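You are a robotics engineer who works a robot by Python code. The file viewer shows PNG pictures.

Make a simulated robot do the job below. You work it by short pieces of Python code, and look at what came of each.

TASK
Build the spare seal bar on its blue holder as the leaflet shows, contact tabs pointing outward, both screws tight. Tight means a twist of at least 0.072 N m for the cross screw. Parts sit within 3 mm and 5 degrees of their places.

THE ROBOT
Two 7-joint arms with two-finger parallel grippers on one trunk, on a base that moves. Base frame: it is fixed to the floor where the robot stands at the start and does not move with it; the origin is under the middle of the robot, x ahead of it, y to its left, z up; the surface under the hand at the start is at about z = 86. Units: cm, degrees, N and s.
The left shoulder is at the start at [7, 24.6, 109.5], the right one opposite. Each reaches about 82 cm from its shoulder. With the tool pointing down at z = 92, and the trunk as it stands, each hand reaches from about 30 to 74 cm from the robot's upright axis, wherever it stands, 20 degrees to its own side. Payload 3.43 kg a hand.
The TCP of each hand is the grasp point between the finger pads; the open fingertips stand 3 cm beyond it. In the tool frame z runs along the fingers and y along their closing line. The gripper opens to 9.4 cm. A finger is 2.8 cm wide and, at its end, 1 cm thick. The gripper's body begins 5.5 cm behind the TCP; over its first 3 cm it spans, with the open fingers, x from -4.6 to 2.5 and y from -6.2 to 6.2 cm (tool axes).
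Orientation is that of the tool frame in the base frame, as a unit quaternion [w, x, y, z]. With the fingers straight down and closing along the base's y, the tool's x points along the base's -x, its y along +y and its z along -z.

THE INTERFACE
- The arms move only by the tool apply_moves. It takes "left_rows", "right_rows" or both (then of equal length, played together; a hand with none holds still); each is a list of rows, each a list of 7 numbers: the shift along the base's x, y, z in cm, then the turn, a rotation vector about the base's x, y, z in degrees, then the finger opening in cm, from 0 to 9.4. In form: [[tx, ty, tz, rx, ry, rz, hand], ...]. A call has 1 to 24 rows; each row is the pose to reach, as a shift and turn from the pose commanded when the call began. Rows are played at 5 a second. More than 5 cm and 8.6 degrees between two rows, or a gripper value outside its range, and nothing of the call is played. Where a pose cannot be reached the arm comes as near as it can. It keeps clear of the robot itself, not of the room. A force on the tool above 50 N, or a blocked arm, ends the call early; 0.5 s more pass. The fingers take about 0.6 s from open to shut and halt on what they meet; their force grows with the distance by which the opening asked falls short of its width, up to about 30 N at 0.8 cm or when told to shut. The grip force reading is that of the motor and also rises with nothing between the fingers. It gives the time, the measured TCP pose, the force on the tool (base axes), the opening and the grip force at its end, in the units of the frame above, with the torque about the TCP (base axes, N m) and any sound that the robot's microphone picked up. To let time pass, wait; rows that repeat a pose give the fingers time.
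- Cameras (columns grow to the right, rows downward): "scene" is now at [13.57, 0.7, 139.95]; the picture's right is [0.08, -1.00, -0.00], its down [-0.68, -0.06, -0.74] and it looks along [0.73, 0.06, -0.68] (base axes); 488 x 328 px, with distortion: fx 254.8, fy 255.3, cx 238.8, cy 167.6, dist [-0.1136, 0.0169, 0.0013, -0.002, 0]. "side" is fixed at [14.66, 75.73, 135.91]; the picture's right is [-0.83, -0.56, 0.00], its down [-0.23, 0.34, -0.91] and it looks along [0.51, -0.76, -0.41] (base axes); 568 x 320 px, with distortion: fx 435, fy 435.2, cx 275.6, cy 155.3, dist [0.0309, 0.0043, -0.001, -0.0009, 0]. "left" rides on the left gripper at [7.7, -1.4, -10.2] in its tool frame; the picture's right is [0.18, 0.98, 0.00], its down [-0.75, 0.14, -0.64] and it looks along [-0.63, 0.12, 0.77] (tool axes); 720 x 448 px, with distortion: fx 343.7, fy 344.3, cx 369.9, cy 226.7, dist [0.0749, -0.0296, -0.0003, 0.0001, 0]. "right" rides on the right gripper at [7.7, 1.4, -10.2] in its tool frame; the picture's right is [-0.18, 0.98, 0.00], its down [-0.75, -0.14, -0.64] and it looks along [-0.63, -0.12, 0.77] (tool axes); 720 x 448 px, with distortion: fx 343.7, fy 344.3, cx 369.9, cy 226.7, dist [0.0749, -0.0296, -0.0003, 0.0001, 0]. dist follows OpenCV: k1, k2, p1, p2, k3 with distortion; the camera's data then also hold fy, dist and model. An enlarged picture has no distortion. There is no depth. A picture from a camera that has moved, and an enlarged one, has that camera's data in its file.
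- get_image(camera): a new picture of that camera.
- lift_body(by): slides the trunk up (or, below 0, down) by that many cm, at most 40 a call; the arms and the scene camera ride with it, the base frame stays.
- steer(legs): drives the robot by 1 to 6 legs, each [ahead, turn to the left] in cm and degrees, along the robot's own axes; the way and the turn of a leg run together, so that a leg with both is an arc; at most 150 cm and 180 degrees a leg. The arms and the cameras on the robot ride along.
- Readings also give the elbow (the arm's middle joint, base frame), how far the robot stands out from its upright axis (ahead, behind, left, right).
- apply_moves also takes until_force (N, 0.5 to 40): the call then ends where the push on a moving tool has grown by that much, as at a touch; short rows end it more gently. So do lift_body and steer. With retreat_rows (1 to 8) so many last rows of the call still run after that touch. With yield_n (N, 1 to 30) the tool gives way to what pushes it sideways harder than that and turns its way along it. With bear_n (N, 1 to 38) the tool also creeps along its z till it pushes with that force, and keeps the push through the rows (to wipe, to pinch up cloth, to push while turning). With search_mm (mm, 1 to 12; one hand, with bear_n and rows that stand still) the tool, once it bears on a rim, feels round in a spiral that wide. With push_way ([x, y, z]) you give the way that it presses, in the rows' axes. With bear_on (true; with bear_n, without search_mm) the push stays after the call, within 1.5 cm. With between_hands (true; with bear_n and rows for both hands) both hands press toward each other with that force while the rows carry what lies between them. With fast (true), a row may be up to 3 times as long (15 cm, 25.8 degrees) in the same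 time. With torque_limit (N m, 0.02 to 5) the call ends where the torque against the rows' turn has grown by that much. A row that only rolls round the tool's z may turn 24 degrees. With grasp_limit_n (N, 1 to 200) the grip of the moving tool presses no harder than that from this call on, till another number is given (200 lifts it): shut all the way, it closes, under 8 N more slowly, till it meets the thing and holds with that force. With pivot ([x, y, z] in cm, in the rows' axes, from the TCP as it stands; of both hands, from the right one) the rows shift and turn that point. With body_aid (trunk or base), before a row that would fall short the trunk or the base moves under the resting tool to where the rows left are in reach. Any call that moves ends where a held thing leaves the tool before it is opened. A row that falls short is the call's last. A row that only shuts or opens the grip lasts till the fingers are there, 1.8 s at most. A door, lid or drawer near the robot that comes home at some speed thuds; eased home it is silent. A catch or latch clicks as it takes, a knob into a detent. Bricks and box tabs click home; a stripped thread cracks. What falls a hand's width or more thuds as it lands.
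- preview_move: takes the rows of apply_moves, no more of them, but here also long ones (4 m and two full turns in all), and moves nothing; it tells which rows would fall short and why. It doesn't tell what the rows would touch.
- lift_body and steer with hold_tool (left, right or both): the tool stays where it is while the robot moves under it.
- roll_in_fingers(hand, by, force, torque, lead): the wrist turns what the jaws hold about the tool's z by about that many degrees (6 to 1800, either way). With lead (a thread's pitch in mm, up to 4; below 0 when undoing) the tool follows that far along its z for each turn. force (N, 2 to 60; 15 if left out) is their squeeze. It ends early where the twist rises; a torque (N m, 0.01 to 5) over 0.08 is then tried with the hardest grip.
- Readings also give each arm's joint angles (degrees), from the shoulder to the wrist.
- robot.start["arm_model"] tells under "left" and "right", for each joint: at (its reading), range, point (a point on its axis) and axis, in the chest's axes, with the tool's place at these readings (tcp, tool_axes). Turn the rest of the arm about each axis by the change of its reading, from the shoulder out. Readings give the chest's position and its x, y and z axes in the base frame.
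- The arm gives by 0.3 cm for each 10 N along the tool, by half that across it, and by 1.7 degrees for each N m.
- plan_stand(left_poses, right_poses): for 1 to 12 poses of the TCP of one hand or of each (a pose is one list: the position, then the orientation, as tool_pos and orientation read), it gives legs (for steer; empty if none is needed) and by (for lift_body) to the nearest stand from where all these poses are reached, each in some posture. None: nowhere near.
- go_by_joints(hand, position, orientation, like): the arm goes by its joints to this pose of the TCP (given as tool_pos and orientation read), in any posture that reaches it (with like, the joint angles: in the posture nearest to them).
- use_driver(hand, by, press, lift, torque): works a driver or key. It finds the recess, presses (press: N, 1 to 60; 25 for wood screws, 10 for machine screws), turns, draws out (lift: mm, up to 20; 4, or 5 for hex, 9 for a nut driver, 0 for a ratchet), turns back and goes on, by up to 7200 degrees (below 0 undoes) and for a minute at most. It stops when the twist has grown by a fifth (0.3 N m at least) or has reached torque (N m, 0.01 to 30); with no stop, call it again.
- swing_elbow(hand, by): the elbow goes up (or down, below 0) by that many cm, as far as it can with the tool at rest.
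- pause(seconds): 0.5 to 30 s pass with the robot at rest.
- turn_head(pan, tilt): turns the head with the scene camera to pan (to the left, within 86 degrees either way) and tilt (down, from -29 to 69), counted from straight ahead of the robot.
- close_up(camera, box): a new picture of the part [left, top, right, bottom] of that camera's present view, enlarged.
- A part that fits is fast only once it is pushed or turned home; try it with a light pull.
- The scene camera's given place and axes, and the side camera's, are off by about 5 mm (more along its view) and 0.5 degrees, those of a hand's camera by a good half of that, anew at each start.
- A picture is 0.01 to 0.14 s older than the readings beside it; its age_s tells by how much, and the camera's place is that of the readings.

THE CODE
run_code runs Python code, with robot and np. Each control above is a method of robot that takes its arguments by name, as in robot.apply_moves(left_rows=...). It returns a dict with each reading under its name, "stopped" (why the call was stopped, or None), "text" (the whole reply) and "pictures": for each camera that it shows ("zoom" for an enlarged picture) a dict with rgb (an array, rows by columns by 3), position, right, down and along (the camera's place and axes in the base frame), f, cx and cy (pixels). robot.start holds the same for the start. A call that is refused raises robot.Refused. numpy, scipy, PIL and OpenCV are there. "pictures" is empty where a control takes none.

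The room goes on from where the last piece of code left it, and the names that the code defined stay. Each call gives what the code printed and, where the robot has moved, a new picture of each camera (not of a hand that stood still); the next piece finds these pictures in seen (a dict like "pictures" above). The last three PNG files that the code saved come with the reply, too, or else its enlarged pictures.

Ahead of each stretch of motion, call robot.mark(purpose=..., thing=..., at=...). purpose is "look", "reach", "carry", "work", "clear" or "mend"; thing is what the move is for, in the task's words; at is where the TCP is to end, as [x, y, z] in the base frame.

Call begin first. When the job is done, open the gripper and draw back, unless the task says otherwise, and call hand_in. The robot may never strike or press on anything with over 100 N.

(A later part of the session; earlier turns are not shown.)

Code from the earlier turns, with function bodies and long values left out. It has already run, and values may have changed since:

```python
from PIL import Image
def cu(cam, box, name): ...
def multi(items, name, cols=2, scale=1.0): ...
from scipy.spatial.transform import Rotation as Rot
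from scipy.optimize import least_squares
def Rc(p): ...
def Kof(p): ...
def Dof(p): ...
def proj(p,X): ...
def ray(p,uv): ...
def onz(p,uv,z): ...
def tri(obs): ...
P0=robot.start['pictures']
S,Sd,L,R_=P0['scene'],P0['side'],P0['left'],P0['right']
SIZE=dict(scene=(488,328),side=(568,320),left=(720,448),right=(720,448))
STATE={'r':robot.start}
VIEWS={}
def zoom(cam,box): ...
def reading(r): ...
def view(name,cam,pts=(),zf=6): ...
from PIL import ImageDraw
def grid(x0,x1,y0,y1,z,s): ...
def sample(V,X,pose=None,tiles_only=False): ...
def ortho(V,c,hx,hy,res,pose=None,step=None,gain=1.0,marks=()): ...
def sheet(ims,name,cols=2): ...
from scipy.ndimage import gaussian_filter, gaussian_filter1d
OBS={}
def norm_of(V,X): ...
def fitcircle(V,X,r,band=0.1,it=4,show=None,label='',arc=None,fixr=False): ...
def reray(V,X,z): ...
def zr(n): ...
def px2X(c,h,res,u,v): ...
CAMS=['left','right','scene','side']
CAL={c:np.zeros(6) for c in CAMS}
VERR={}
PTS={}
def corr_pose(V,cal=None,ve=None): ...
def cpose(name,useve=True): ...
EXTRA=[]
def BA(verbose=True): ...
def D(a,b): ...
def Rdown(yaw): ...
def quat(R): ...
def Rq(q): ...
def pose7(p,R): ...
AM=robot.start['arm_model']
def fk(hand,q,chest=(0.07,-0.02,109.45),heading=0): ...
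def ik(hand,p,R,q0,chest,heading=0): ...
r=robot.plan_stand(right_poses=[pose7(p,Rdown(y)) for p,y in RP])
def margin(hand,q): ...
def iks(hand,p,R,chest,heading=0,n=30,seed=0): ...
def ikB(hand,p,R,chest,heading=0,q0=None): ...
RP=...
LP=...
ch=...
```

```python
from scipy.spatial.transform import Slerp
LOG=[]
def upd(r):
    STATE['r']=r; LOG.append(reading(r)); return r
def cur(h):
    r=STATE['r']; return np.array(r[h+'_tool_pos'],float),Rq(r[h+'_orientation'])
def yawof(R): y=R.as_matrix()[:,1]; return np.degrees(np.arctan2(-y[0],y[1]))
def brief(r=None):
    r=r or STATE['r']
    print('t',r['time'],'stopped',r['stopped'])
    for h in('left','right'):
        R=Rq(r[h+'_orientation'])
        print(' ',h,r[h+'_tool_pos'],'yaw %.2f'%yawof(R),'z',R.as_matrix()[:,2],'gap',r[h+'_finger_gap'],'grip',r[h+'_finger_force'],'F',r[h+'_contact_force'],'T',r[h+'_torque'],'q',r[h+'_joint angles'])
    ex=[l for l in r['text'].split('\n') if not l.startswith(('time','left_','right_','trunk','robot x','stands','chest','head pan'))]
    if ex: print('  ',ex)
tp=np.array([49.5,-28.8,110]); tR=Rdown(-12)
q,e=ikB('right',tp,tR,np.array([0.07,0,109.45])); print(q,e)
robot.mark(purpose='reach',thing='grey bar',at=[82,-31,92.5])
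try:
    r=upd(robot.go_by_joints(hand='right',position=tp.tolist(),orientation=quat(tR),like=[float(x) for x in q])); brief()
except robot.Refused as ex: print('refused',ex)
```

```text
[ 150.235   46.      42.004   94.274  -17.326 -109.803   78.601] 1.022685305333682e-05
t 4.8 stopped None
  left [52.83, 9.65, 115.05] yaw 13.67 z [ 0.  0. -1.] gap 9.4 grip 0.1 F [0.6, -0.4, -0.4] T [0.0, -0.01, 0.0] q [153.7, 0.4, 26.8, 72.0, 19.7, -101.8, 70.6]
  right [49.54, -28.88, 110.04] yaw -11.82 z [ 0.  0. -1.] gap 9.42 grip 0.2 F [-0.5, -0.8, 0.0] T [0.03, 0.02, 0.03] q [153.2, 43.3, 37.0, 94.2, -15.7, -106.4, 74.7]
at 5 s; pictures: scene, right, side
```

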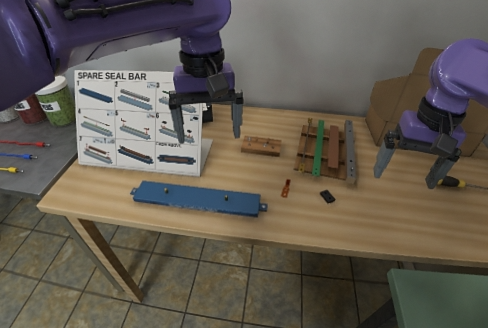

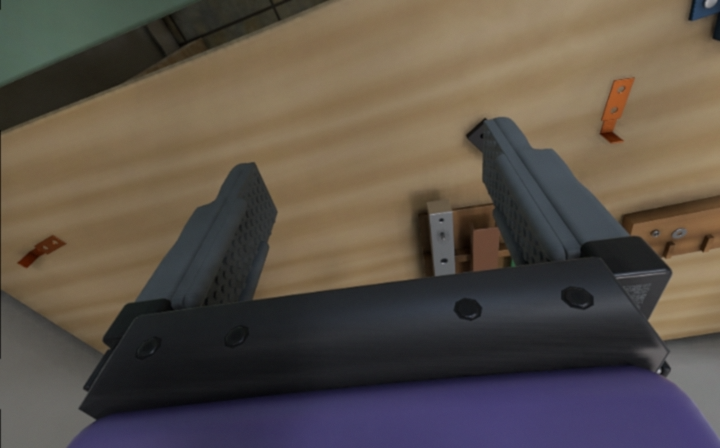

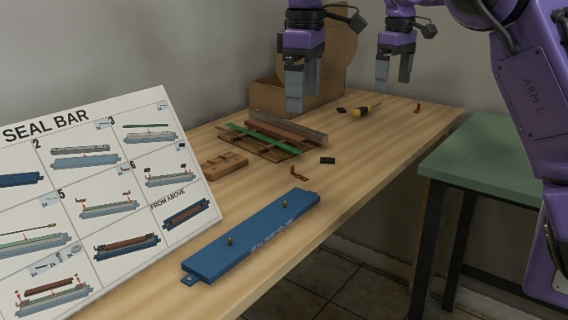

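```python
def CV(name,useve=True):
    V=VIEWS[name]; ps=cpose(name,useve)
    return dict(cam=V['cam'],full={**V['full'],**ps},tiles=[{**t,**ps} for t in V['tiles']],rd=V['rd'])
RAD=dict(w=0.73,h=0.31,g=0.31,t=0.315,c=0.31,p=0.19,k=0.44,s=0.42)
def rad(n):
    if n[0]=='b': return 0.28 if n.endswith('t') else 0.45
    return RAD[n[0]]
PEND={}
def auto(name,cam,feats,sh,guess={},band=0.13):
    P={n:np.array(guess.get(n,PTS.get(n))) for n in feats}
    view(name,cam,list(P.values())); V=CV(name)
    for n,X in P.items():
        u,v=proj(V['full'],X); W,H=SIZE[cam]
        if not(3<u<W-3 and 3<v<H-3): continue
        r0=rad(n)
        # coarse search for the best ring
        ang=np.linspace(0,2*np.pi,36,endpoint=False); res=0.02; h=r0+0.55
        im=np.sqrt(ortho(V,X,h,h,res).astype(float)+4); im=gaussian_filter(im,(1,1,0))
        gv,gu=np.gradient(im,axis=(0,1)); n_=im.shape[0]; best=(-1,0,0); m=int(0.45/res); c0=(n_-1)/2
        du,dv=np.meshgrid(np.arange(-m,m+1),np.arange(-m,m+1)); sc=np.zeros(du.shape); 
        for a in ang:
            uu=np.clip(np.round(c0+du+r0/res*np.cos(a)).astype(int),0,n_-1); vv=np.clip(np.round(c0+dv+r0/res*np.sin(a)).astype(int),0,n_-1)
            sc+=np.sqrt(np.linalg.norm(gu[vv,uu]*np.cos(a)+gv[vv,uu]*np.sin(a),axis=-1))
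        j=np.unravel_index(sc.argmax(),sc.shape); X1=X+np.array([-dv[j]*res,-du[j]*res,0])
        Xf,r,e=fitcircle(V,X1,r0,band=0.08 if n[0]!='p' else 0.05,show=sh,label=name+' '+n)
        PEND[(name,n)]=norm_of(V,Xf)
        print(name,n,Xf,'d',(Xf-X)[:2],'r %.3f e %.3f'%(r,e))
def accept(drop=()):
    for k,o in PEND.items():
        if k not in drop and k[1] not in drop: OBS[k]=o
    PEND.clear()
def mount(V):
    h=V['cam']; R=Rq(V['rd'][h+'_orientation']); t=np.array(V['rd'][h+'_tool_pos']); p=V['full']
    return R.inv().apply(p['position']-t),R.inv().as_matrix()@Rc(p).T
sh=[]
auto('s1right','right',['t1i','t1o','bN','bNt','w2','kR'],sh)
view('s1right','right',[(56,-76,86.3)])
sheet(sh,'a.png',8)
for n in('s0right','s1right','s0left'): print(n,mount(VIEWS[n])[0],mount(VIEWS[n])[1].T.ravel())
sheet([ortho(CV('s1right'),(56,-75,86.3),5,5,0.02,step=1),ortho(CV('s0side'),(56,-75,86.3),5,5,0.02,step=1)],'b.png')
```

```text
s1right t1i [62.055 -8.652 86.282] d [-0.136 -0.188] r 0.325 e 0.004
s1right t1o [63.973 -9.175 86.286] d [-0.145 -0.188] r 0.327 e 0.007
s1right bN [ 73.562 -29.211  90.608] d [-0.203 -0.094] r 0.450 e 0.008
s1right bNt [ 67.309 -27.852  90.544] d [-0.153 -0.101] r 0.284 e 0.005
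s1right w2 [81.818 -2.945 88.392] d [-0.325 -0.286] r 0.749 e 0.006
s0right [  7.635   1.393 -10.32 ] [-0.181  0.983 -0.002 -0.754 -0.14  -0.641 -0.631 -0.115  0.767]
s1right [  7.665   1.573 -10.16 ] [-0.184  0.983  0.001 -0.754 -0.14  -0.642 -0.631 -0.118  0.767]
s0left [ 7.861 -1.433 -9.98 ] [ 0.183  0.983 -0.    -0.754  0.14  -0.642 -0.631  0.118  0.767]
at 5 s; pictures: a.png, b.png
```

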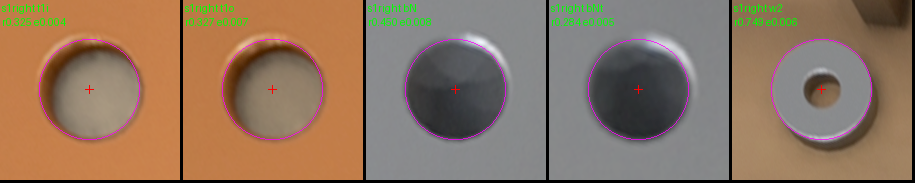

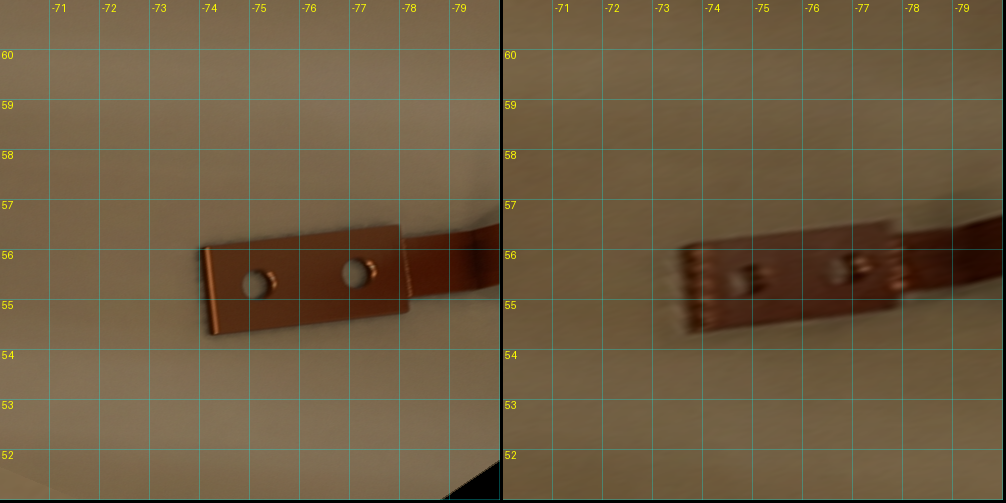

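```python
for c in CAMS:
    for k in range(2):
        p=robot.get_image(camera=c)['pictures'][c]; print(c,p['position'],np.round(p['right'],4).tolist(),np.round(p['down'],4).tolist(),np.round(p['along'],4).tolist())
    p=P0[c]; print('   start',p['position'],p['right'].tolist(),p['down'].tolist(),p['along'].tolist())
print(STATE['r']['text'])
z=zoom('left',[267,48,387,122.67]); t=VIEWS['s0left']['tiles'][0]
V=dict(full=VIEWS['s0left']['full'],tiles=[{**z,'position':t['position'],'right':t['right'],'down':t['down'],'along':t['along']}])
a=fitcircle(V,(57.57,7.18,89.9),0.19,band=0.05); b=fitcircle(VIEWS['s0left'],(57.57,7.18,89.9),0.19,band=0.05); print(a,b)
Image.fromarray(z['rgb'][:10,:10]).save('a.png')
```

```text
left [ 45.54   6.39 125.03] [-0.41, 0.9121, 0.0007] [0.6997, 0.3141, 0.6417] [0.5851, 0.2635, -0.767]
left [ 45.54   6.39 125.03] [-0.41, 0.9121, 0.0007] [0.6997, 0.3141, 0.6417] [0.5851, 0.2635, -0.767]
   start [ 45.51   6.41 125.05] [-0.41, 0.9121, 0.0005] [0.6996, 0.3141, 0.6418] [0.5852, 0.2634, -0.7669]
right [ 42.36 -25.77 120.2 ] [0.381, 0.9246, -0.0007] [0.7092, -0.2918, 0.6418] [0.5932, -0.2451, -0.7669]
right [ 42.36 -25.77 120.2 ] [0.381, 0.9246, -0.0007] [0.7092, -0.2918, 0.6418] [0.5932, -0.2451, -0.7669]
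   start [ 48.38 -26.31 127.3 ] [-0.0522, 0.9986, 0.0015] [0.7663, 0.0391, 0.6413] [0.6404, 0.0347, -0.7673]
scene [ 13.58   0.69 139.96] [0.0825, -0.9966, -0.0001] [-0.675, -0.0558, -0.7357] [0.7332, 0.0608, -0.6773]
scene [ 13.58   0.69 139.96] [0.0825, -0.9966, -0.0001] [-0.675, -0.0558, -0.7357] [0.7332, 0.0608, -0.6773]
   start [ 13.57   0.7  139.95] [0.0825, -0.9966, -0.0001] [-0.675, -0.0559, -0.7357] [0.7332, 0.0608, -0.6773]
side [ 14.66  75.73 135.91] [-0.8298, -0.558, 0.0] [-0.2296, 0.3415, -0.9114] [0.5086, -0.7563, -0.4115]
side [ 14.66  75.73 135.91] [-0.8298, -0.558, 0.0] [-0.2296, 0.3415, -0.9114] [0.5086, -0.7563, -0.4115]
   start [ 14.66  75.73 135.91] [-0.8298, -0.558, 0.0] [-0.2296, 0.3415, -0.9114] [0.5086, -0.7563, -0.4115]
time: 4.8
left_tool_pos: [52.83, 9.65, 115.05]
left_orientation: [0.0, -0.119, 0.993, 0.0]
left_contact_force: [0.6, -0.4, -0.4]
left_torque: [0.0, -0.01, 0.0]
left_finger_gap: 9.4
left_finger_force: 0.1
left_joint angles: [153.7, 0.4, 26.8, 72.0, 19.7, -101.8, 70.6]
left_elbow: [22.25, 23.43, 134.45]
right_tool_pos: [49.54, -28.88, 110.04]
right_orientation: [0.0, 0.103, 0.995, 0.0]
right_contact_force: [-0.5, -0.8, 0.0]
right_torque: [0.03, 0.02, 0.03]
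right_finger_gap: 9.42
right_finger_force: 0.2
right_joint angles: [153.2, 43.3, 37.0, 94.2, -15.7, -106.4, 74.7]
right_elbow: [19.38, -43.17, 128.16]
trunk travel left (down, up): [-67.5, 16.5]
robot x, y, heading: [0.25, -0.03, 0.1]
stands out: [58.8, 27.2, 30.9, 51.2]
chest position: [0.07, -0.02, 109.46]
chest axes: [[1.0, 0.0, -0.0002], [0.0, 1.0, 0.0001], [0.0002, -0.0001, 1.0]]
head pan, tilt: [4.7, 42.6]
(array([57.574,  7.187, 89.9  ]), np.float64(0.18091037910850485), np.float64(0.0010437894670372178)) (array([57.587,  7.172, 89.9  ]), np.float64(0.18143018968600358), np.float64(0.0008731010387567906))
at 5 s; pictures: a.png
```

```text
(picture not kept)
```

```python
accept()
robot.mark(purpose='reach',thing='grey bar',at=[82,-31,92.5])
r=upd(robot.steer(legs=[[22.3,0]])); brief(); print(r['text'])
```

```text
t 7.0 stopped None
  left [75.33, 9.6, 114.68] yaw 13.67 z [-0.002 -0.    -1.   ] gap 9.4 grip 0.0 F [0.4, 0.3, 0.1] T [0.03, 0.0, 0.01] q [153.7, 0.4, 26.8, 72.0, 19.7, -101.8, 70.6]
  right [72.0, -28.78, 109.98] yaw -11.71 z [-0.002  0.    -1.   ] gap 9.42 grip 0.1 F [0.1, -0.7, -0.1] T [0.04, 0.03, 0.01] q [153.2, 43.2, 37.0, 94.1, -15.7, -106.4, 74.8]
time: 7.0
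left_tool_pos: [75.33, 9.6, 114.68]
left_orientation: [-0.001, -0.119, 0.993, 0.0]
left_contact_force: [0.4, 0.3, 0.1]
left_torque: [0.03, 0.0, 0.01]
left_finger_gap: 9.4
left_finger_force: 0.0
left_joint angles: [153.7, 0.4, 26.8, 72.0, 19.7, -101.8, 70.6]
left_elbow: [44.67, 23.77, 134.36]
right_tool_pos: [72.0, -28.78, 109.98]
right_orientation: [-0.001, 0.102, 0.995, 0.0]
right_contact_force: [0.1, -0.7, -0.1]
right_torque: [0.04, 0.03, 0.01]
right_finger_gap: 9.42
right_finger_force: 0.1
right_joint angles: [153.2, 43.2, 37.0, 94.1, -15.7, -106.4, 74.8]
right_elbow: [41.85, -43.05, 128.42]
trunk travel left (down, up): [-67.5, 16.5]
robot x, y, heading: [22.29, 0.09, -0.1]
stands out: [58.9, 27.2, 30.9, 51.2]
chest position: [22.61, -0.01, 109.39]
chest axes: [[1.0, 0.0012, -0.0016], [-0.0012, 1.0, 0.0002], [0.0016, -0.0002, 1.0]]
head pan, tilt: [4.7, 42.6]
at 7 s; pictures: scene, right, left, side
```

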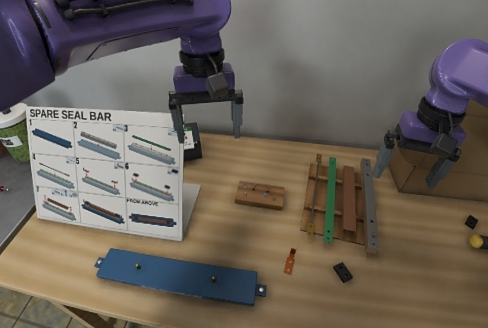

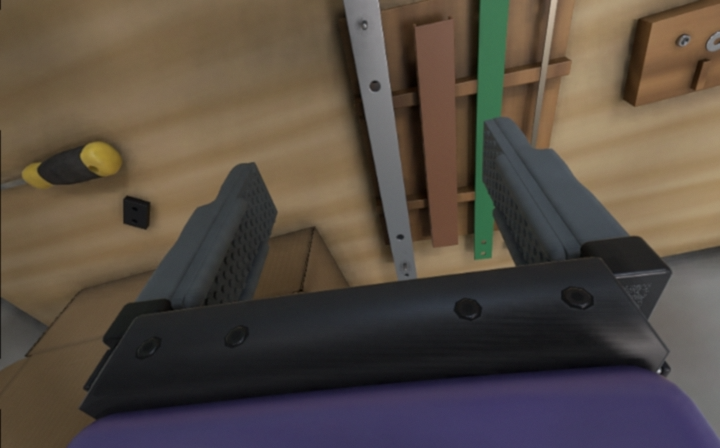

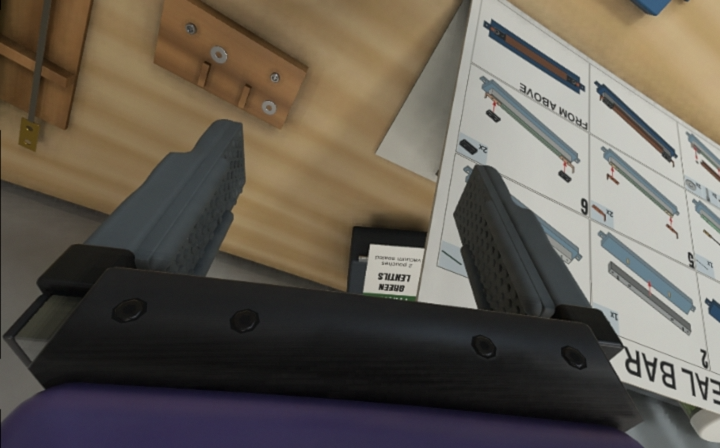

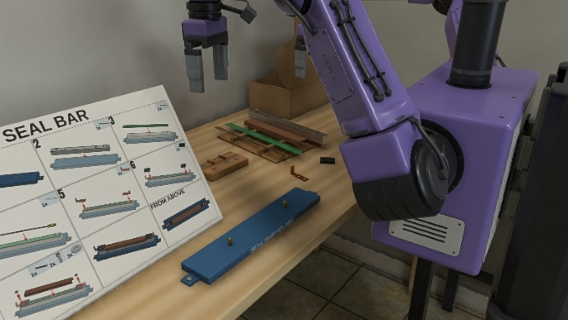

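```python
ub=(PTS['bF']-PTS['bN']); ub/=np.linalg.norm(ub)
ug=(PTS['gFi']-PTS['gNi']); ug/=np.linalg.norm(ug)
G=dict(bFt=PTS['bF']+6.45*ub,gFo=PTS['gFi']+2*ug,hFi=PTS['hNi']+25.9*ug,hFo=PTS['hNi']+27.9*ug)
sh=[]
auto('s2right','right',['bN','bF','bFt','gFi','gFo','w2'],sh,G)
auto('s2left','left',['w1','w2','hFi','hFo'],sh,G)
auto('s2scene','scene',['w1','w2','hNo','hNi','hFi','hFo','gNo','gNi','gFi','gFo','bN','bF','bNt','bFt','t1i','t1o','c1a','c1b','pR','pL','kR','kL'],sh,G)
sheet(sh,'a.png',9)
view('s2right','right',[(69.4,-28.2,91),(94.7,-33.6,91),(77,-60.6,86.8),(71,-58,87.3),(70,-66,87.3),(72.5,-23.5,89.5),(93,-28,89.5),(81,-5,88.6)])
view('s2left','left',[(81,-5,88.6),(82,2.8,88.6)])
view('s2scene','scene',[(81,-5,88.6),(82,2.8,88.6),(69.4,-28.2,91),(94.7,-33.6,91),(77,-60.6,86.8),(72.5,-23.5,89.5),(93,-28,89.5)])
for n in('s2right','s2left'): print(n,mount(VIEWS[n])[0])
```

```text
s2right bN [ 73.683 -29.213  90.608] d [-0.082 -0.097] r 0.454 e 0.010
s2right bF [ 90.079 -32.736  90.685] d [-0.189 -0.078] r 0.445 e 0.006
s2right bFt [ 96.331 -34.083  90.715] d [-0.244 -0.072] r 0.261 e 0.006
s2right gFi [ 96.696 -24.076  88.461] d [-0.299 -0.115] r 0.301 e 0.005
s2right gFo [ 98.622 -24.487  88.467] d [-0.327 -0.104] r 0.301 e 0.005
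s2left w1 [85.281  2.909 88.37 ] d [0.152 0.081] r 0.741 e 0.003
s2left w2 [82.297 -2.582 88.392] d [0.153 0.078] r 0.746 e 0.003
s2left hFi [ 98.385 -19.616  88.404] d [0.184 0.077] r 0.306 e 0.005
s2left hFo [100.317 -20.027  88.41 ] d [0.163 0.09 ] r 0.297 e 0.007
s2scene w1 [85.129  2.857 88.37 ] d [-0.001  0.029] r 0.755 e 0.012
s2scene w2 [82.121 -2.625 88.392] d [-0.022  0.034] r 0.754 e 0.008
s2scene hNo [ 70.954 -13.712  88.319] d [0.009 0.082] r 0.307 e 0.008
s2scene hNi [ 72.916 -14.128  88.327] d [0.028 0.081] r 0.307 e 0.006
s2scene hFi [ 98.26  -19.608  88.404] d [0.059 0.085] r 0.293 e 0.010
s2scene hFo [100.137 -20.04   88.41 ] d [-0.018  0.076] r 0.269 e 0.014
s2scene gNo [ 69.729 -17.966  88.348] d [0.021 0.093] r 0.307 e 0.004
s2scene gNi [ 71.667 -18.381  88.384] d [0.018 0.088] r 0.297 e 0.004
s2scene gFi [ 96.988 -23.859  88.461] d [-0.007  0.101] r 0.294 e 0.008
s2scene gFo [ 98.931 -24.292  88.467] d [-0.018  0.092] r 0.295 e 0.009
s2scene bN [ 73.752 -28.993  90.608] d [-0.013  0.123] r 0.446 e 0.005
s2scene bF [ 90.269 -32.575  90.685] d [0.    0.083] r 0.446 e 0.008
s2scene bNt [ 67.447 -27.648  90.544] d [-0.015  0.104] r 0.275 e 0.006
s2scene bFt [ 96.544 -33.928  90.715] d [-0.03   0.083] r 0.244 e 0.007
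s2scene t1i [62.249 -8.4   86.282] d [0.057 0.064] r 0.302 e 0.005
s2scene t1o [64.153 -8.925 86.286] d [0.036 0.062] r 0.297 e 0.005
s2scene c1a [ 63.093 -20.205  87.065] d [0.025 0.081] r 0.290 e 0.006
s2scene c1b [ 61.325 -21.101  87.048] d [0.038 0.088] r 0.294 e 0.006
s2scene pR [57.774  7.572 89.36 ] d [0.05  0.021] r 0.177 e 0.005
s2scene pL [58.908 24.381 89.321] d [ 0.073 -0.046] r 0.207 e 0.009
s2scene kR [57.117 -2.542 86.928] d [0.028 0.059] r 0.436 e 0.015
s2scene kL [59.568 34.519 86.889] d [ 0.058 -0.034] r 0.437 e 0.015
s2right [  7.638   1.524 -10.105]
s2left [  7.832  -1.309 -10.305]
at 7 s; pictures: a.png
```

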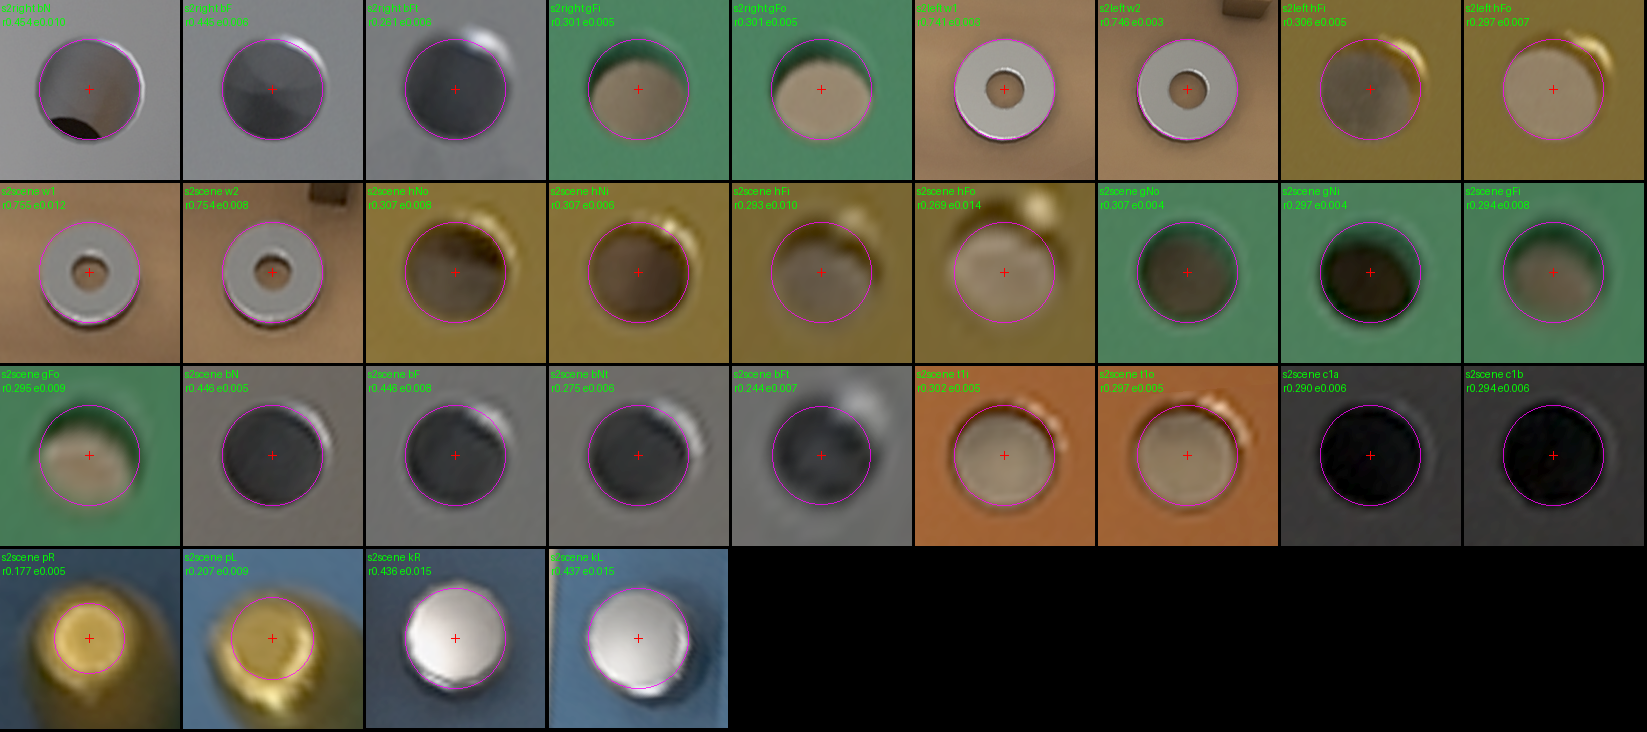

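```python
accept()
VS=np.array([.08,.08,.08,.05,.05,.05])
BA()
print(D('pR','pL'),D('bN','bF'),D('gNi','gFi'),D('gNi','gNo'),D('t1i','t1o'),D('c1a','c1b'),D('bN','bNt'),D('bNt','bFt'),D('hNi','hFi'))
for n in('s0right','s1right','s2right','s0left','s2left'):
    V=CV(n); print(n,'given',mount(VIEWS[n])[0],'solved',mount(V)[0])
multi([('right',[190,150,310,270]),('right',[460,100,580,220]),('scene',[370,120,470,195]),('side',[160,10,260,100])],'a.png',2,1.2)
```

```text
cost 18.900786517730474 n 124
left [ 0.368 -0.093  0.136  0.077  0.186 -0.055] +- [0.176 0.181 0.191 0.156 0.147 0.136]
right [-0.189 -0.127 -0.014  0.048 -0.052  0.244] +- [0.167 0.191 0.189 0.165 0.158 0.136]
scene [ 0.104 -0.53  -0.795 -0.229 -0.021 -0.199] +- [0.203 0.2   0.211 0.131 0.147 0.143]
side [ 0.147 -0.084  0.101 -0.001  0.171 -0.042] +- [0.283 0.31  0.348 0.162 0.143 0.166]
s0left [ 0.029  0.043  0.009  0.005 -0.009  0.006] {} 11
s0right [-0.01  -0.049 -0.067 -0.016  0.013 -0.008] {} 12
s0scene [ 0.005  0.007 -0.009  0.001 -0.005  0.002] {'hFi': 0.031} 20
s0side [-0.002 -0.004  0.002 -0.001  0.001 -0.001] {} 16
s1right [-0.019  0.01   0.023  0.006 -0.001  0.001] {} 5
s2left [-0.039 -0.019 -0.021 -0.003  0.013 -0.001] {} 4
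s2right [ 0.037  0.021  0.038  0.006 -0.017  0.002] {} 5
s2scene [-0.002 -0.009  0.024 -0.003  0.007 -0.001] {} 22
w1 [85.103  2.927 88.081] [0.195 0.19  0.243]
w2 [82.107 -2.588 88.102] [0.188 0.184 0.242]
hNo [ 70.859 -13.756  88.081] [0.172 0.173 0.234]
hNi [ 72.814 -14.17   88.085] [0.181 0.178 0.24 ]
hFi [ 98.241 -19.66   88.098] [0.24  0.205 0.274]
hFo [100.216 -20.102  88.052] [0.248 0.207 0.277]
gNo [ 69.62  -18.035  88.11 ] [0.172 0.173 0.236]
gNi [ 71.57  -18.447  88.139] [0.174 0.174 0.237]
gFi [ 96.99  -23.934  88.139] [0.224 0.196 0.267]
bN [ 73.699 -29.135  90.357] [0.18  0.176 0.244]
bF [ 90.286 -32.694  90.384] [0.23  0.196 0.279]
bNt [ 67.356 -27.766  90.332] [0.173 0.173 0.241]
t1i [62.069 -8.412 86.07 ] [0.167 0.173 0.228]
t1o [64.002 -8.936 86.066] [0.168 0.173 0.229]
c1a [ 62.944 -20.278  86.855] [0.168 0.172 0.237]
c1b [ 61.159 -21.183  86.843] [0.167 0.171 0.237]
gFo [ 98.941 -24.351  88.142] [0.234 0.199 0.272]
pR [57.584  7.648 89.192] [0.17  0.18  0.228]
pL [58.713 24.592 89.122] [0.182 0.203 0.229]
kR [56.945 -2.532 86.736] [0.166 0.174 0.226]
kL [59.371 34.768 86.688] [0.194 0.224 0.241]
bFt [ 96.612 -34.059  90.399] [0.291 0.213 0.317]
16.981269335140805 16.964599757312495 26.00555938533641 1.992547084534475 2.0023295124486644 2.0013237597797335 6.488640730068071 29.924841664060267 26.012876568826623
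s0right given [  7.635   1.393 -10.32 ] solved [  7.795   1.18  -10.182]
s1right given [  7.665   1.573 -10.16 ] solved [  7.824   1.412 -10.112]
s2right given [  7.638   1.524 -10.105] solved [  7.746   1.385 -10.073]
s0left given [ 7.861 -1.433 -9.98 ] solved [ 7.874 -1.033 -9.825]
s2left given [  7.832  -1.309 -10.305] solved [  7.926  -0.954 -10.12 ]
at 7 s; pictures: a.png
```

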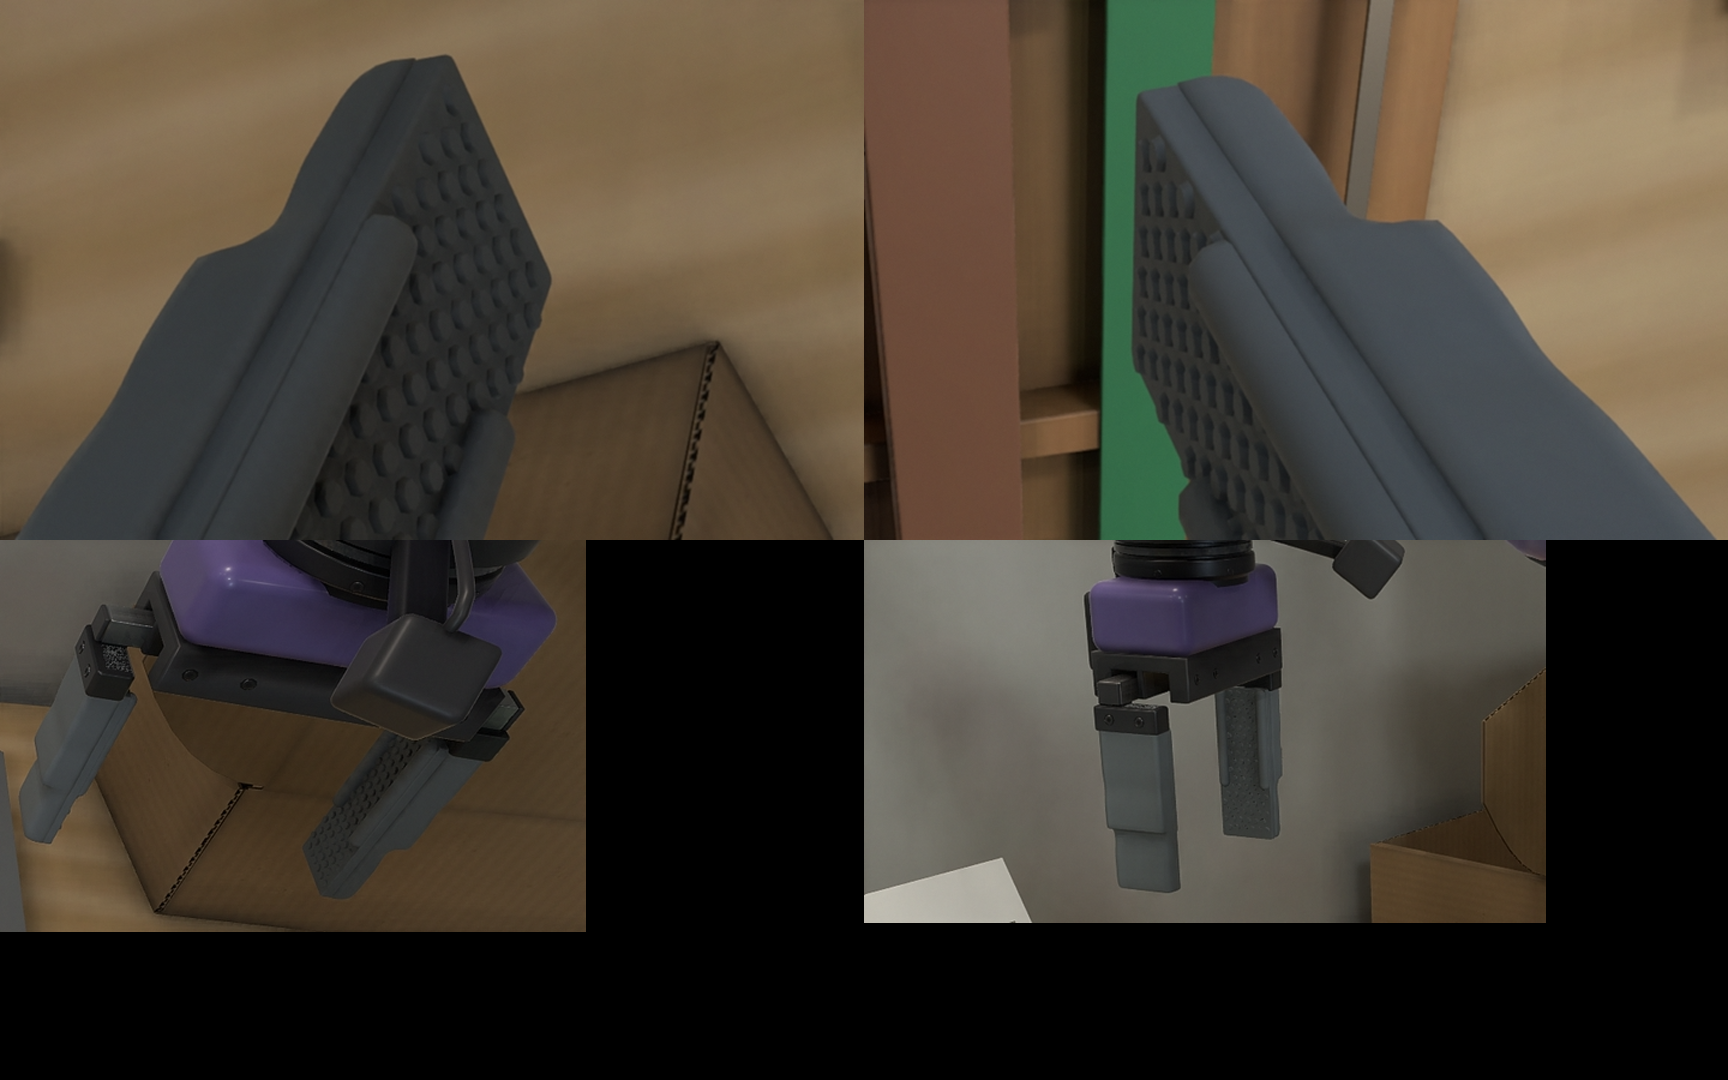

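```python
def nominal(h):
    s=1 if h=='right' else -1; a=np.radians(10.5); b=np.radians(39.93)
    right=np.array([-s*np.sin(a),np.cos(a),0]); al=np.array([-np.sin(b)*np.cos(a),-s*np.sin(b)*np.sin(a),np.cos(b)])
    return np.stack([right,np.cross(al,right),al],1),np.array([7.67,s*1.42,-10.2])
print(nominal('right')[0].T,nominal('left')[0].T)
def tool_from_cam(h,p):
    M,t=nominal(h); Rt=Rc(p).T@M.T; return p['position']-Rt@t,Rot.from_matrix(Rt)
def cam_in_tool(h,e=None):
    e=CAL[h] if e is None else e; M,t=nominal(h)
    return M@Rot.from_rotvec(np.radians(e[3:])).as_matrix(),t+M@e[:3]
def TV(name):
    """the view with its camera posed in the tool frame"""
    V=VIEWS[name]; Rn,t=cam_in_tool(V['cam']); ps=dict(position=t,right=Rn[:,0],down=Rn[:,1],along=Rn[:,2])
    return dict(cam=V['cam'],full={**V['full'],**ps},tiles=[{**x,**ps} for x in V['tiles']],rd=V['rd'])
def toolpose(name):
    """tool pose that goes with the solved camera pose of this view"""
    V=VIEWS[name]; Rn,t=corr_pose(V,ve=VERR.get(name)); M,tt=cam_in_tool(V['cam']); Rt=Rn@M.T
    return t-Rt@tt,Rot.from_matrix(Rt)
def patch(V,X,half,n=500,lines=(),pts=(),gain=1.5):
    """camera-facing patch round X; returns image and a virtual camera"""
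    p=V['full']; d=np.asarray(X,float)-p['position']; dist=np.linalg.norm(d); al=d/dist
    rt=np.array(p['right'])-al*(np.array(p['right'])@al); rt/=np.linalg.norm(rt); dn=np.cross(al,rt)
    f=n/2/half*dist; vc=dict(position=p['position'],right=rt,down=dn,along=al,f=f,cx=(n-1)/2,cy=(n-1)/2)
    g=(np.arange(n)-(n-1)/2)/f*dist
    im=sample(V,np.asarray(X,float)+g[None,:,None]*rt+g[:,None,None]*dn)
    im=np.clip(255*(im/255.)**(1/gain),0,255).astype(np.uint8)
    I=Image.fromarray(im); dr=ImageDraw.Draw(I,'RGBA')
    for l in lines: dr.line([tuple(q) for q in proj(vc,np.array(l,float))],fill=(255,0,255,200))
    for q in pts:
        u,v=proj(vc,np.array(q,float)); dr.line([(u-5,v),(u+5,v)],fill=(255,0,0,255)); dr.line([(u,v-5),(u,v+5)],fill=(255,0,0,255))
    return np.array(I),vc
def fingerlines(g,w=1.4): return [[(w,s*g/2,1),(w,s*g/2,3),(-w,s*g/2,3),(-w,s*g/2,1)] for s in(1,-1)]+[[(w,s*g/2,3),(w,s*(g/2+1),3)] for s in(1,-1)]
ims=[]; VC={}
for h in('right','left'):
    n='s2'+h; tp,tR=toolpose(n); g=STATE['r'][h+'_finger_gap']
    view(n,h,[tp+tR.apply([0,s*g/2,3]) for s in(1,-1)]+[tp+tR.apply([x,s*g/2,3]) for s in(1,-1) for x in (-1.4,1.4)])
    for s in(-1,1):
        im,vc=patch(TV(n),(0,s*g/2,2.8),1.8,700,lines=fingerlines(g)); ims.append(im); VC[h,s]=vc
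    print(h,tp,yawof(tR),STATE['r'][h+'_tool_pos'],cam_in_tool(h)[1])
sheet(ims,'a.png')
```

```text
[[-0.182  0.983  0.   ]
 [-0.754 -0.14  -0.642]
 [-0.631 -0.117  0.767]] [[ 0.182  0.983  0.   ]
 [-0.754  0.14  -0.642]
 [-0.631  0.117  0.767]]
right [ 72.074 -28.689 109.921] -11.822482060293602 [72.0, -28.78, 109.98] [  7.809   1.253 -10.129]
left [ 75.111   9.681 114.776] 13.764388834835511 [75.33, 9.6, 114.68] [  7.722  -1.056 -10.036]
at 7 s; pictures: a.png
```

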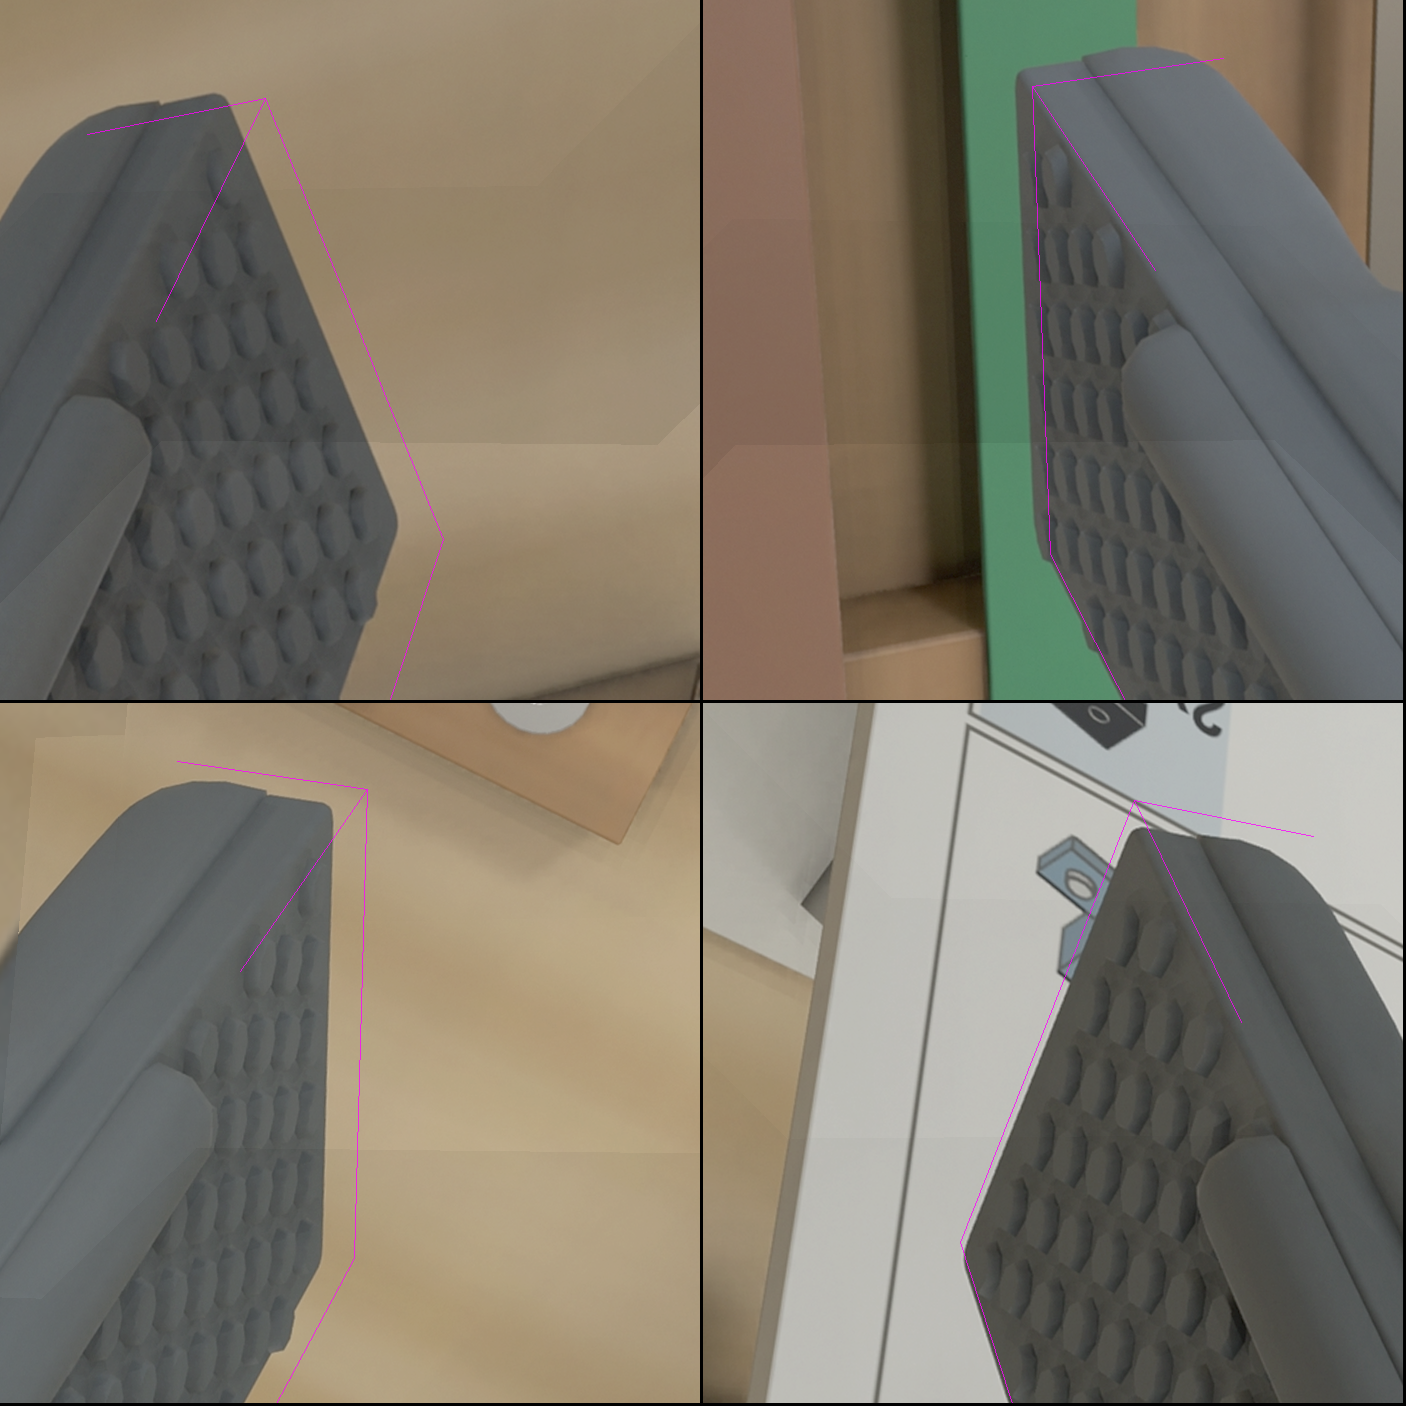

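```python
FC={('right',-1):[(226,90),(401,523)],('right',1):[(312,70),(333,543)],('left',-1):[(333,100),(321.5,557)],('left',1):[(431,121),(258,553)]}
FOBS=[]
for (h,s),(a,b) in FC.items():
    vc=VC[h,s]; V=TV('s2'+h)
    for sx,uv in((1,a),(-1,b)):
        FOBS.append((h,s,sx,9.41,norm_of(V,vc['position']+10*ray(vc,uv))))
FP={}
def fingercon(cal,P):
    C={h:cam_in_tool(h,cal[h]) for h in('left','right')}
    def res(q):
        o=[]
        for h,s,sx,g,ob in FOBS:
            Rn,t=C[h]; Xc=(np.array([sx*q[0],s*(g/2+q[1]),q[2]])-t)@Rn; o.append((Xc[:2]/Xc[2]-ob)*Xc[2]/0.025)
        return np.r_[np.ravel(o),(q-[1.37,0.08,2.97])/[0.06,0.06,0.05]]
    q=np.array([1.37,0.08,2.97]); r0=res(q); J=np.stack([(res(q+1e-3*e)-r0)/1e-3 for e in np.eye(3)],1)
    dq=-np.linalg.lstsq(J,r0,rcond=None)[0]; FP['q']=q+dq
    return r0+J@dq
def dims(cal,P):
    d=lambda a,b:np.linalg.norm(P[a]-P[b])
    return np.array([(d('pR','pL')-17)/.03,(d('gNi','gFi')-26)/.04,(d('bN','bF')-17)/.03,(d('hNi','hFi')-26)/.04,
      (P['pR'][2]-P['pL'][2])/.02,(P['kR'][2]-P['kL'][2])/.02,(P['bN'][2]-P['bF'][2])/.02,(P['gNi'][2]-P['gFi'][2])/.02,(P['w1'][2]-P['w2'][2])/.02])
EXTRA[:]=[fingercon,dims]
VS=np.array([.05,.05,.05,.04,.04,.04])
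BA(); print(FP,fingercon(CAL,PTS))
for h in('right','left'): print(h,cam_in_tool(h)[1])
V=CV('s2right'); V2=CV('s2scene')
cb=(PTS['bN']+PTS['bF'])/2; print(cb)
sheet([ortho(V,(82,-26,cb[2]),6,9,0.02,step=1),ortho(V2,(82,-26,cb[2]),6,9,0.02,step=1)],'a.png',1)
```

```text
cost 33.29754549322037 n 152
left [ 0.425 -0.159  0.156  0.028  0.304 -0.129] +- [0.027 0.043 0.12  0.102 0.081 0.068]
right [-0.021 -0.015  0.004  0.163 -0.086  0.108] +- [0.03  0.046 0.119 0.112 0.09  0.067]
scene [ 0.097 -0.538 -0.785 -0.252 -0.118 -0.264] +- [0.108 0.106 0.12  0.089 0.091 0.072]
side [ 0.308 -0.132  0.057 -0.06   0.05  -0.104] +- [0.178 0.194 0.176 0.096 0.094 0.1  ]
s0left [ 0.045  0.027  0.033  0.006 -0.012  0.003] {} 11
s0right [ 0.007 -0.053 -0.073 -0.034  0.012 -0.015] {} 12
s0scene [ 0.005 -0.006 -0.007 -0.002 -0.003 -0.004] {'w2': 0.031, 'hFi': 0.04} 20
s0side [-0.002 -0.002  0.001 -0.     0.001 -0.   ] {} 16
s1right [-0.048 -0.008  0.016  0.01   0.     0.001] {} 5
s2left [-0.016  0.003 -0.006  0.003  0.008 -0.002] {} 4
s2right [ 0.013  0.034  0.024  0.014 -0.015  0.01 ] {} 5
s2scene [-0.003  0.005  0.013  0.001  0.004  0.005] {'pL': 0.035} 22
w1 [85.102  3.069 88.037] [0.079 0.05  0.14 ]
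w2 [82.121 -2.462 88.034] [0.074 0.05  0.139]
hNo [ 70.886 -13.642  88.036] [0.071 0.045 0.136]
hNi [ 72.849 -14.054  88.037] [0.085 0.056 0.144]
hFi [ 98.278 -19.484  88.052] [0.091 0.071 0.146]
hFo [100.266 -19.93   87.994] [0.127 0.085 0.167]
gNo [ 69.657 -17.923  88.062] [0.071 0.045 0.136]
gNi [ 71.614 -18.335  88.084] [0.072 0.046 0.139]
gFi [ 97.049 -23.774  88.082] [0.084 0.06  0.14 ]
bN [ 73.778 -29.025  90.299] [0.073 0.044 0.14 ]
bF [ 90.405 -32.567  90.299] [0.082 0.056 0.14 ]
bNt [ 67.424 -27.662  90.288] [0.075 0.043 0.141]
t1i [62.08  -8.312 86.039] [0.067 0.046 0.132]
t1o [64.015 -8.834 86.031] [0.067 0.045 0.133]
c1a [ 62.982 -20.179  86.816] [0.07  0.045 0.139]
c1b [ 61.198 -21.087  86.806] [0.069 0.045 0.139]
gFo [ 99.017 -24.193  88.062] [0.105 0.064 0.154]
pR [57.569  7.735 89.142] [0.068 0.048 0.134]
pL [58.642 24.68  89.134] [0.076 0.056 0.133]
kR [56.943 -2.444 86.703] [0.066 0.046 0.133]
kL [59.28  34.851 86.701] [0.083 0.072 0.134]
bFt [ 96.739 -33.92   90.305] [0.188 0.084 0.206]
{'q': array([1.379, 0.07 , 2.971])} [-0.261 -0.116  0.107  0.232  0.516  1.12   0.054 -0.734  0.036 -0.339  0.176  0.53  -0.185 -0.611 -0.06  -0.085  0.151 -0.174  0.01 ]
right [  7.683   1.401 -10.187]
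left [ 7.769 -1.006 -9.978]
[ 82.091 -30.796  90.299]
at 7 s; pictures: a.png
```

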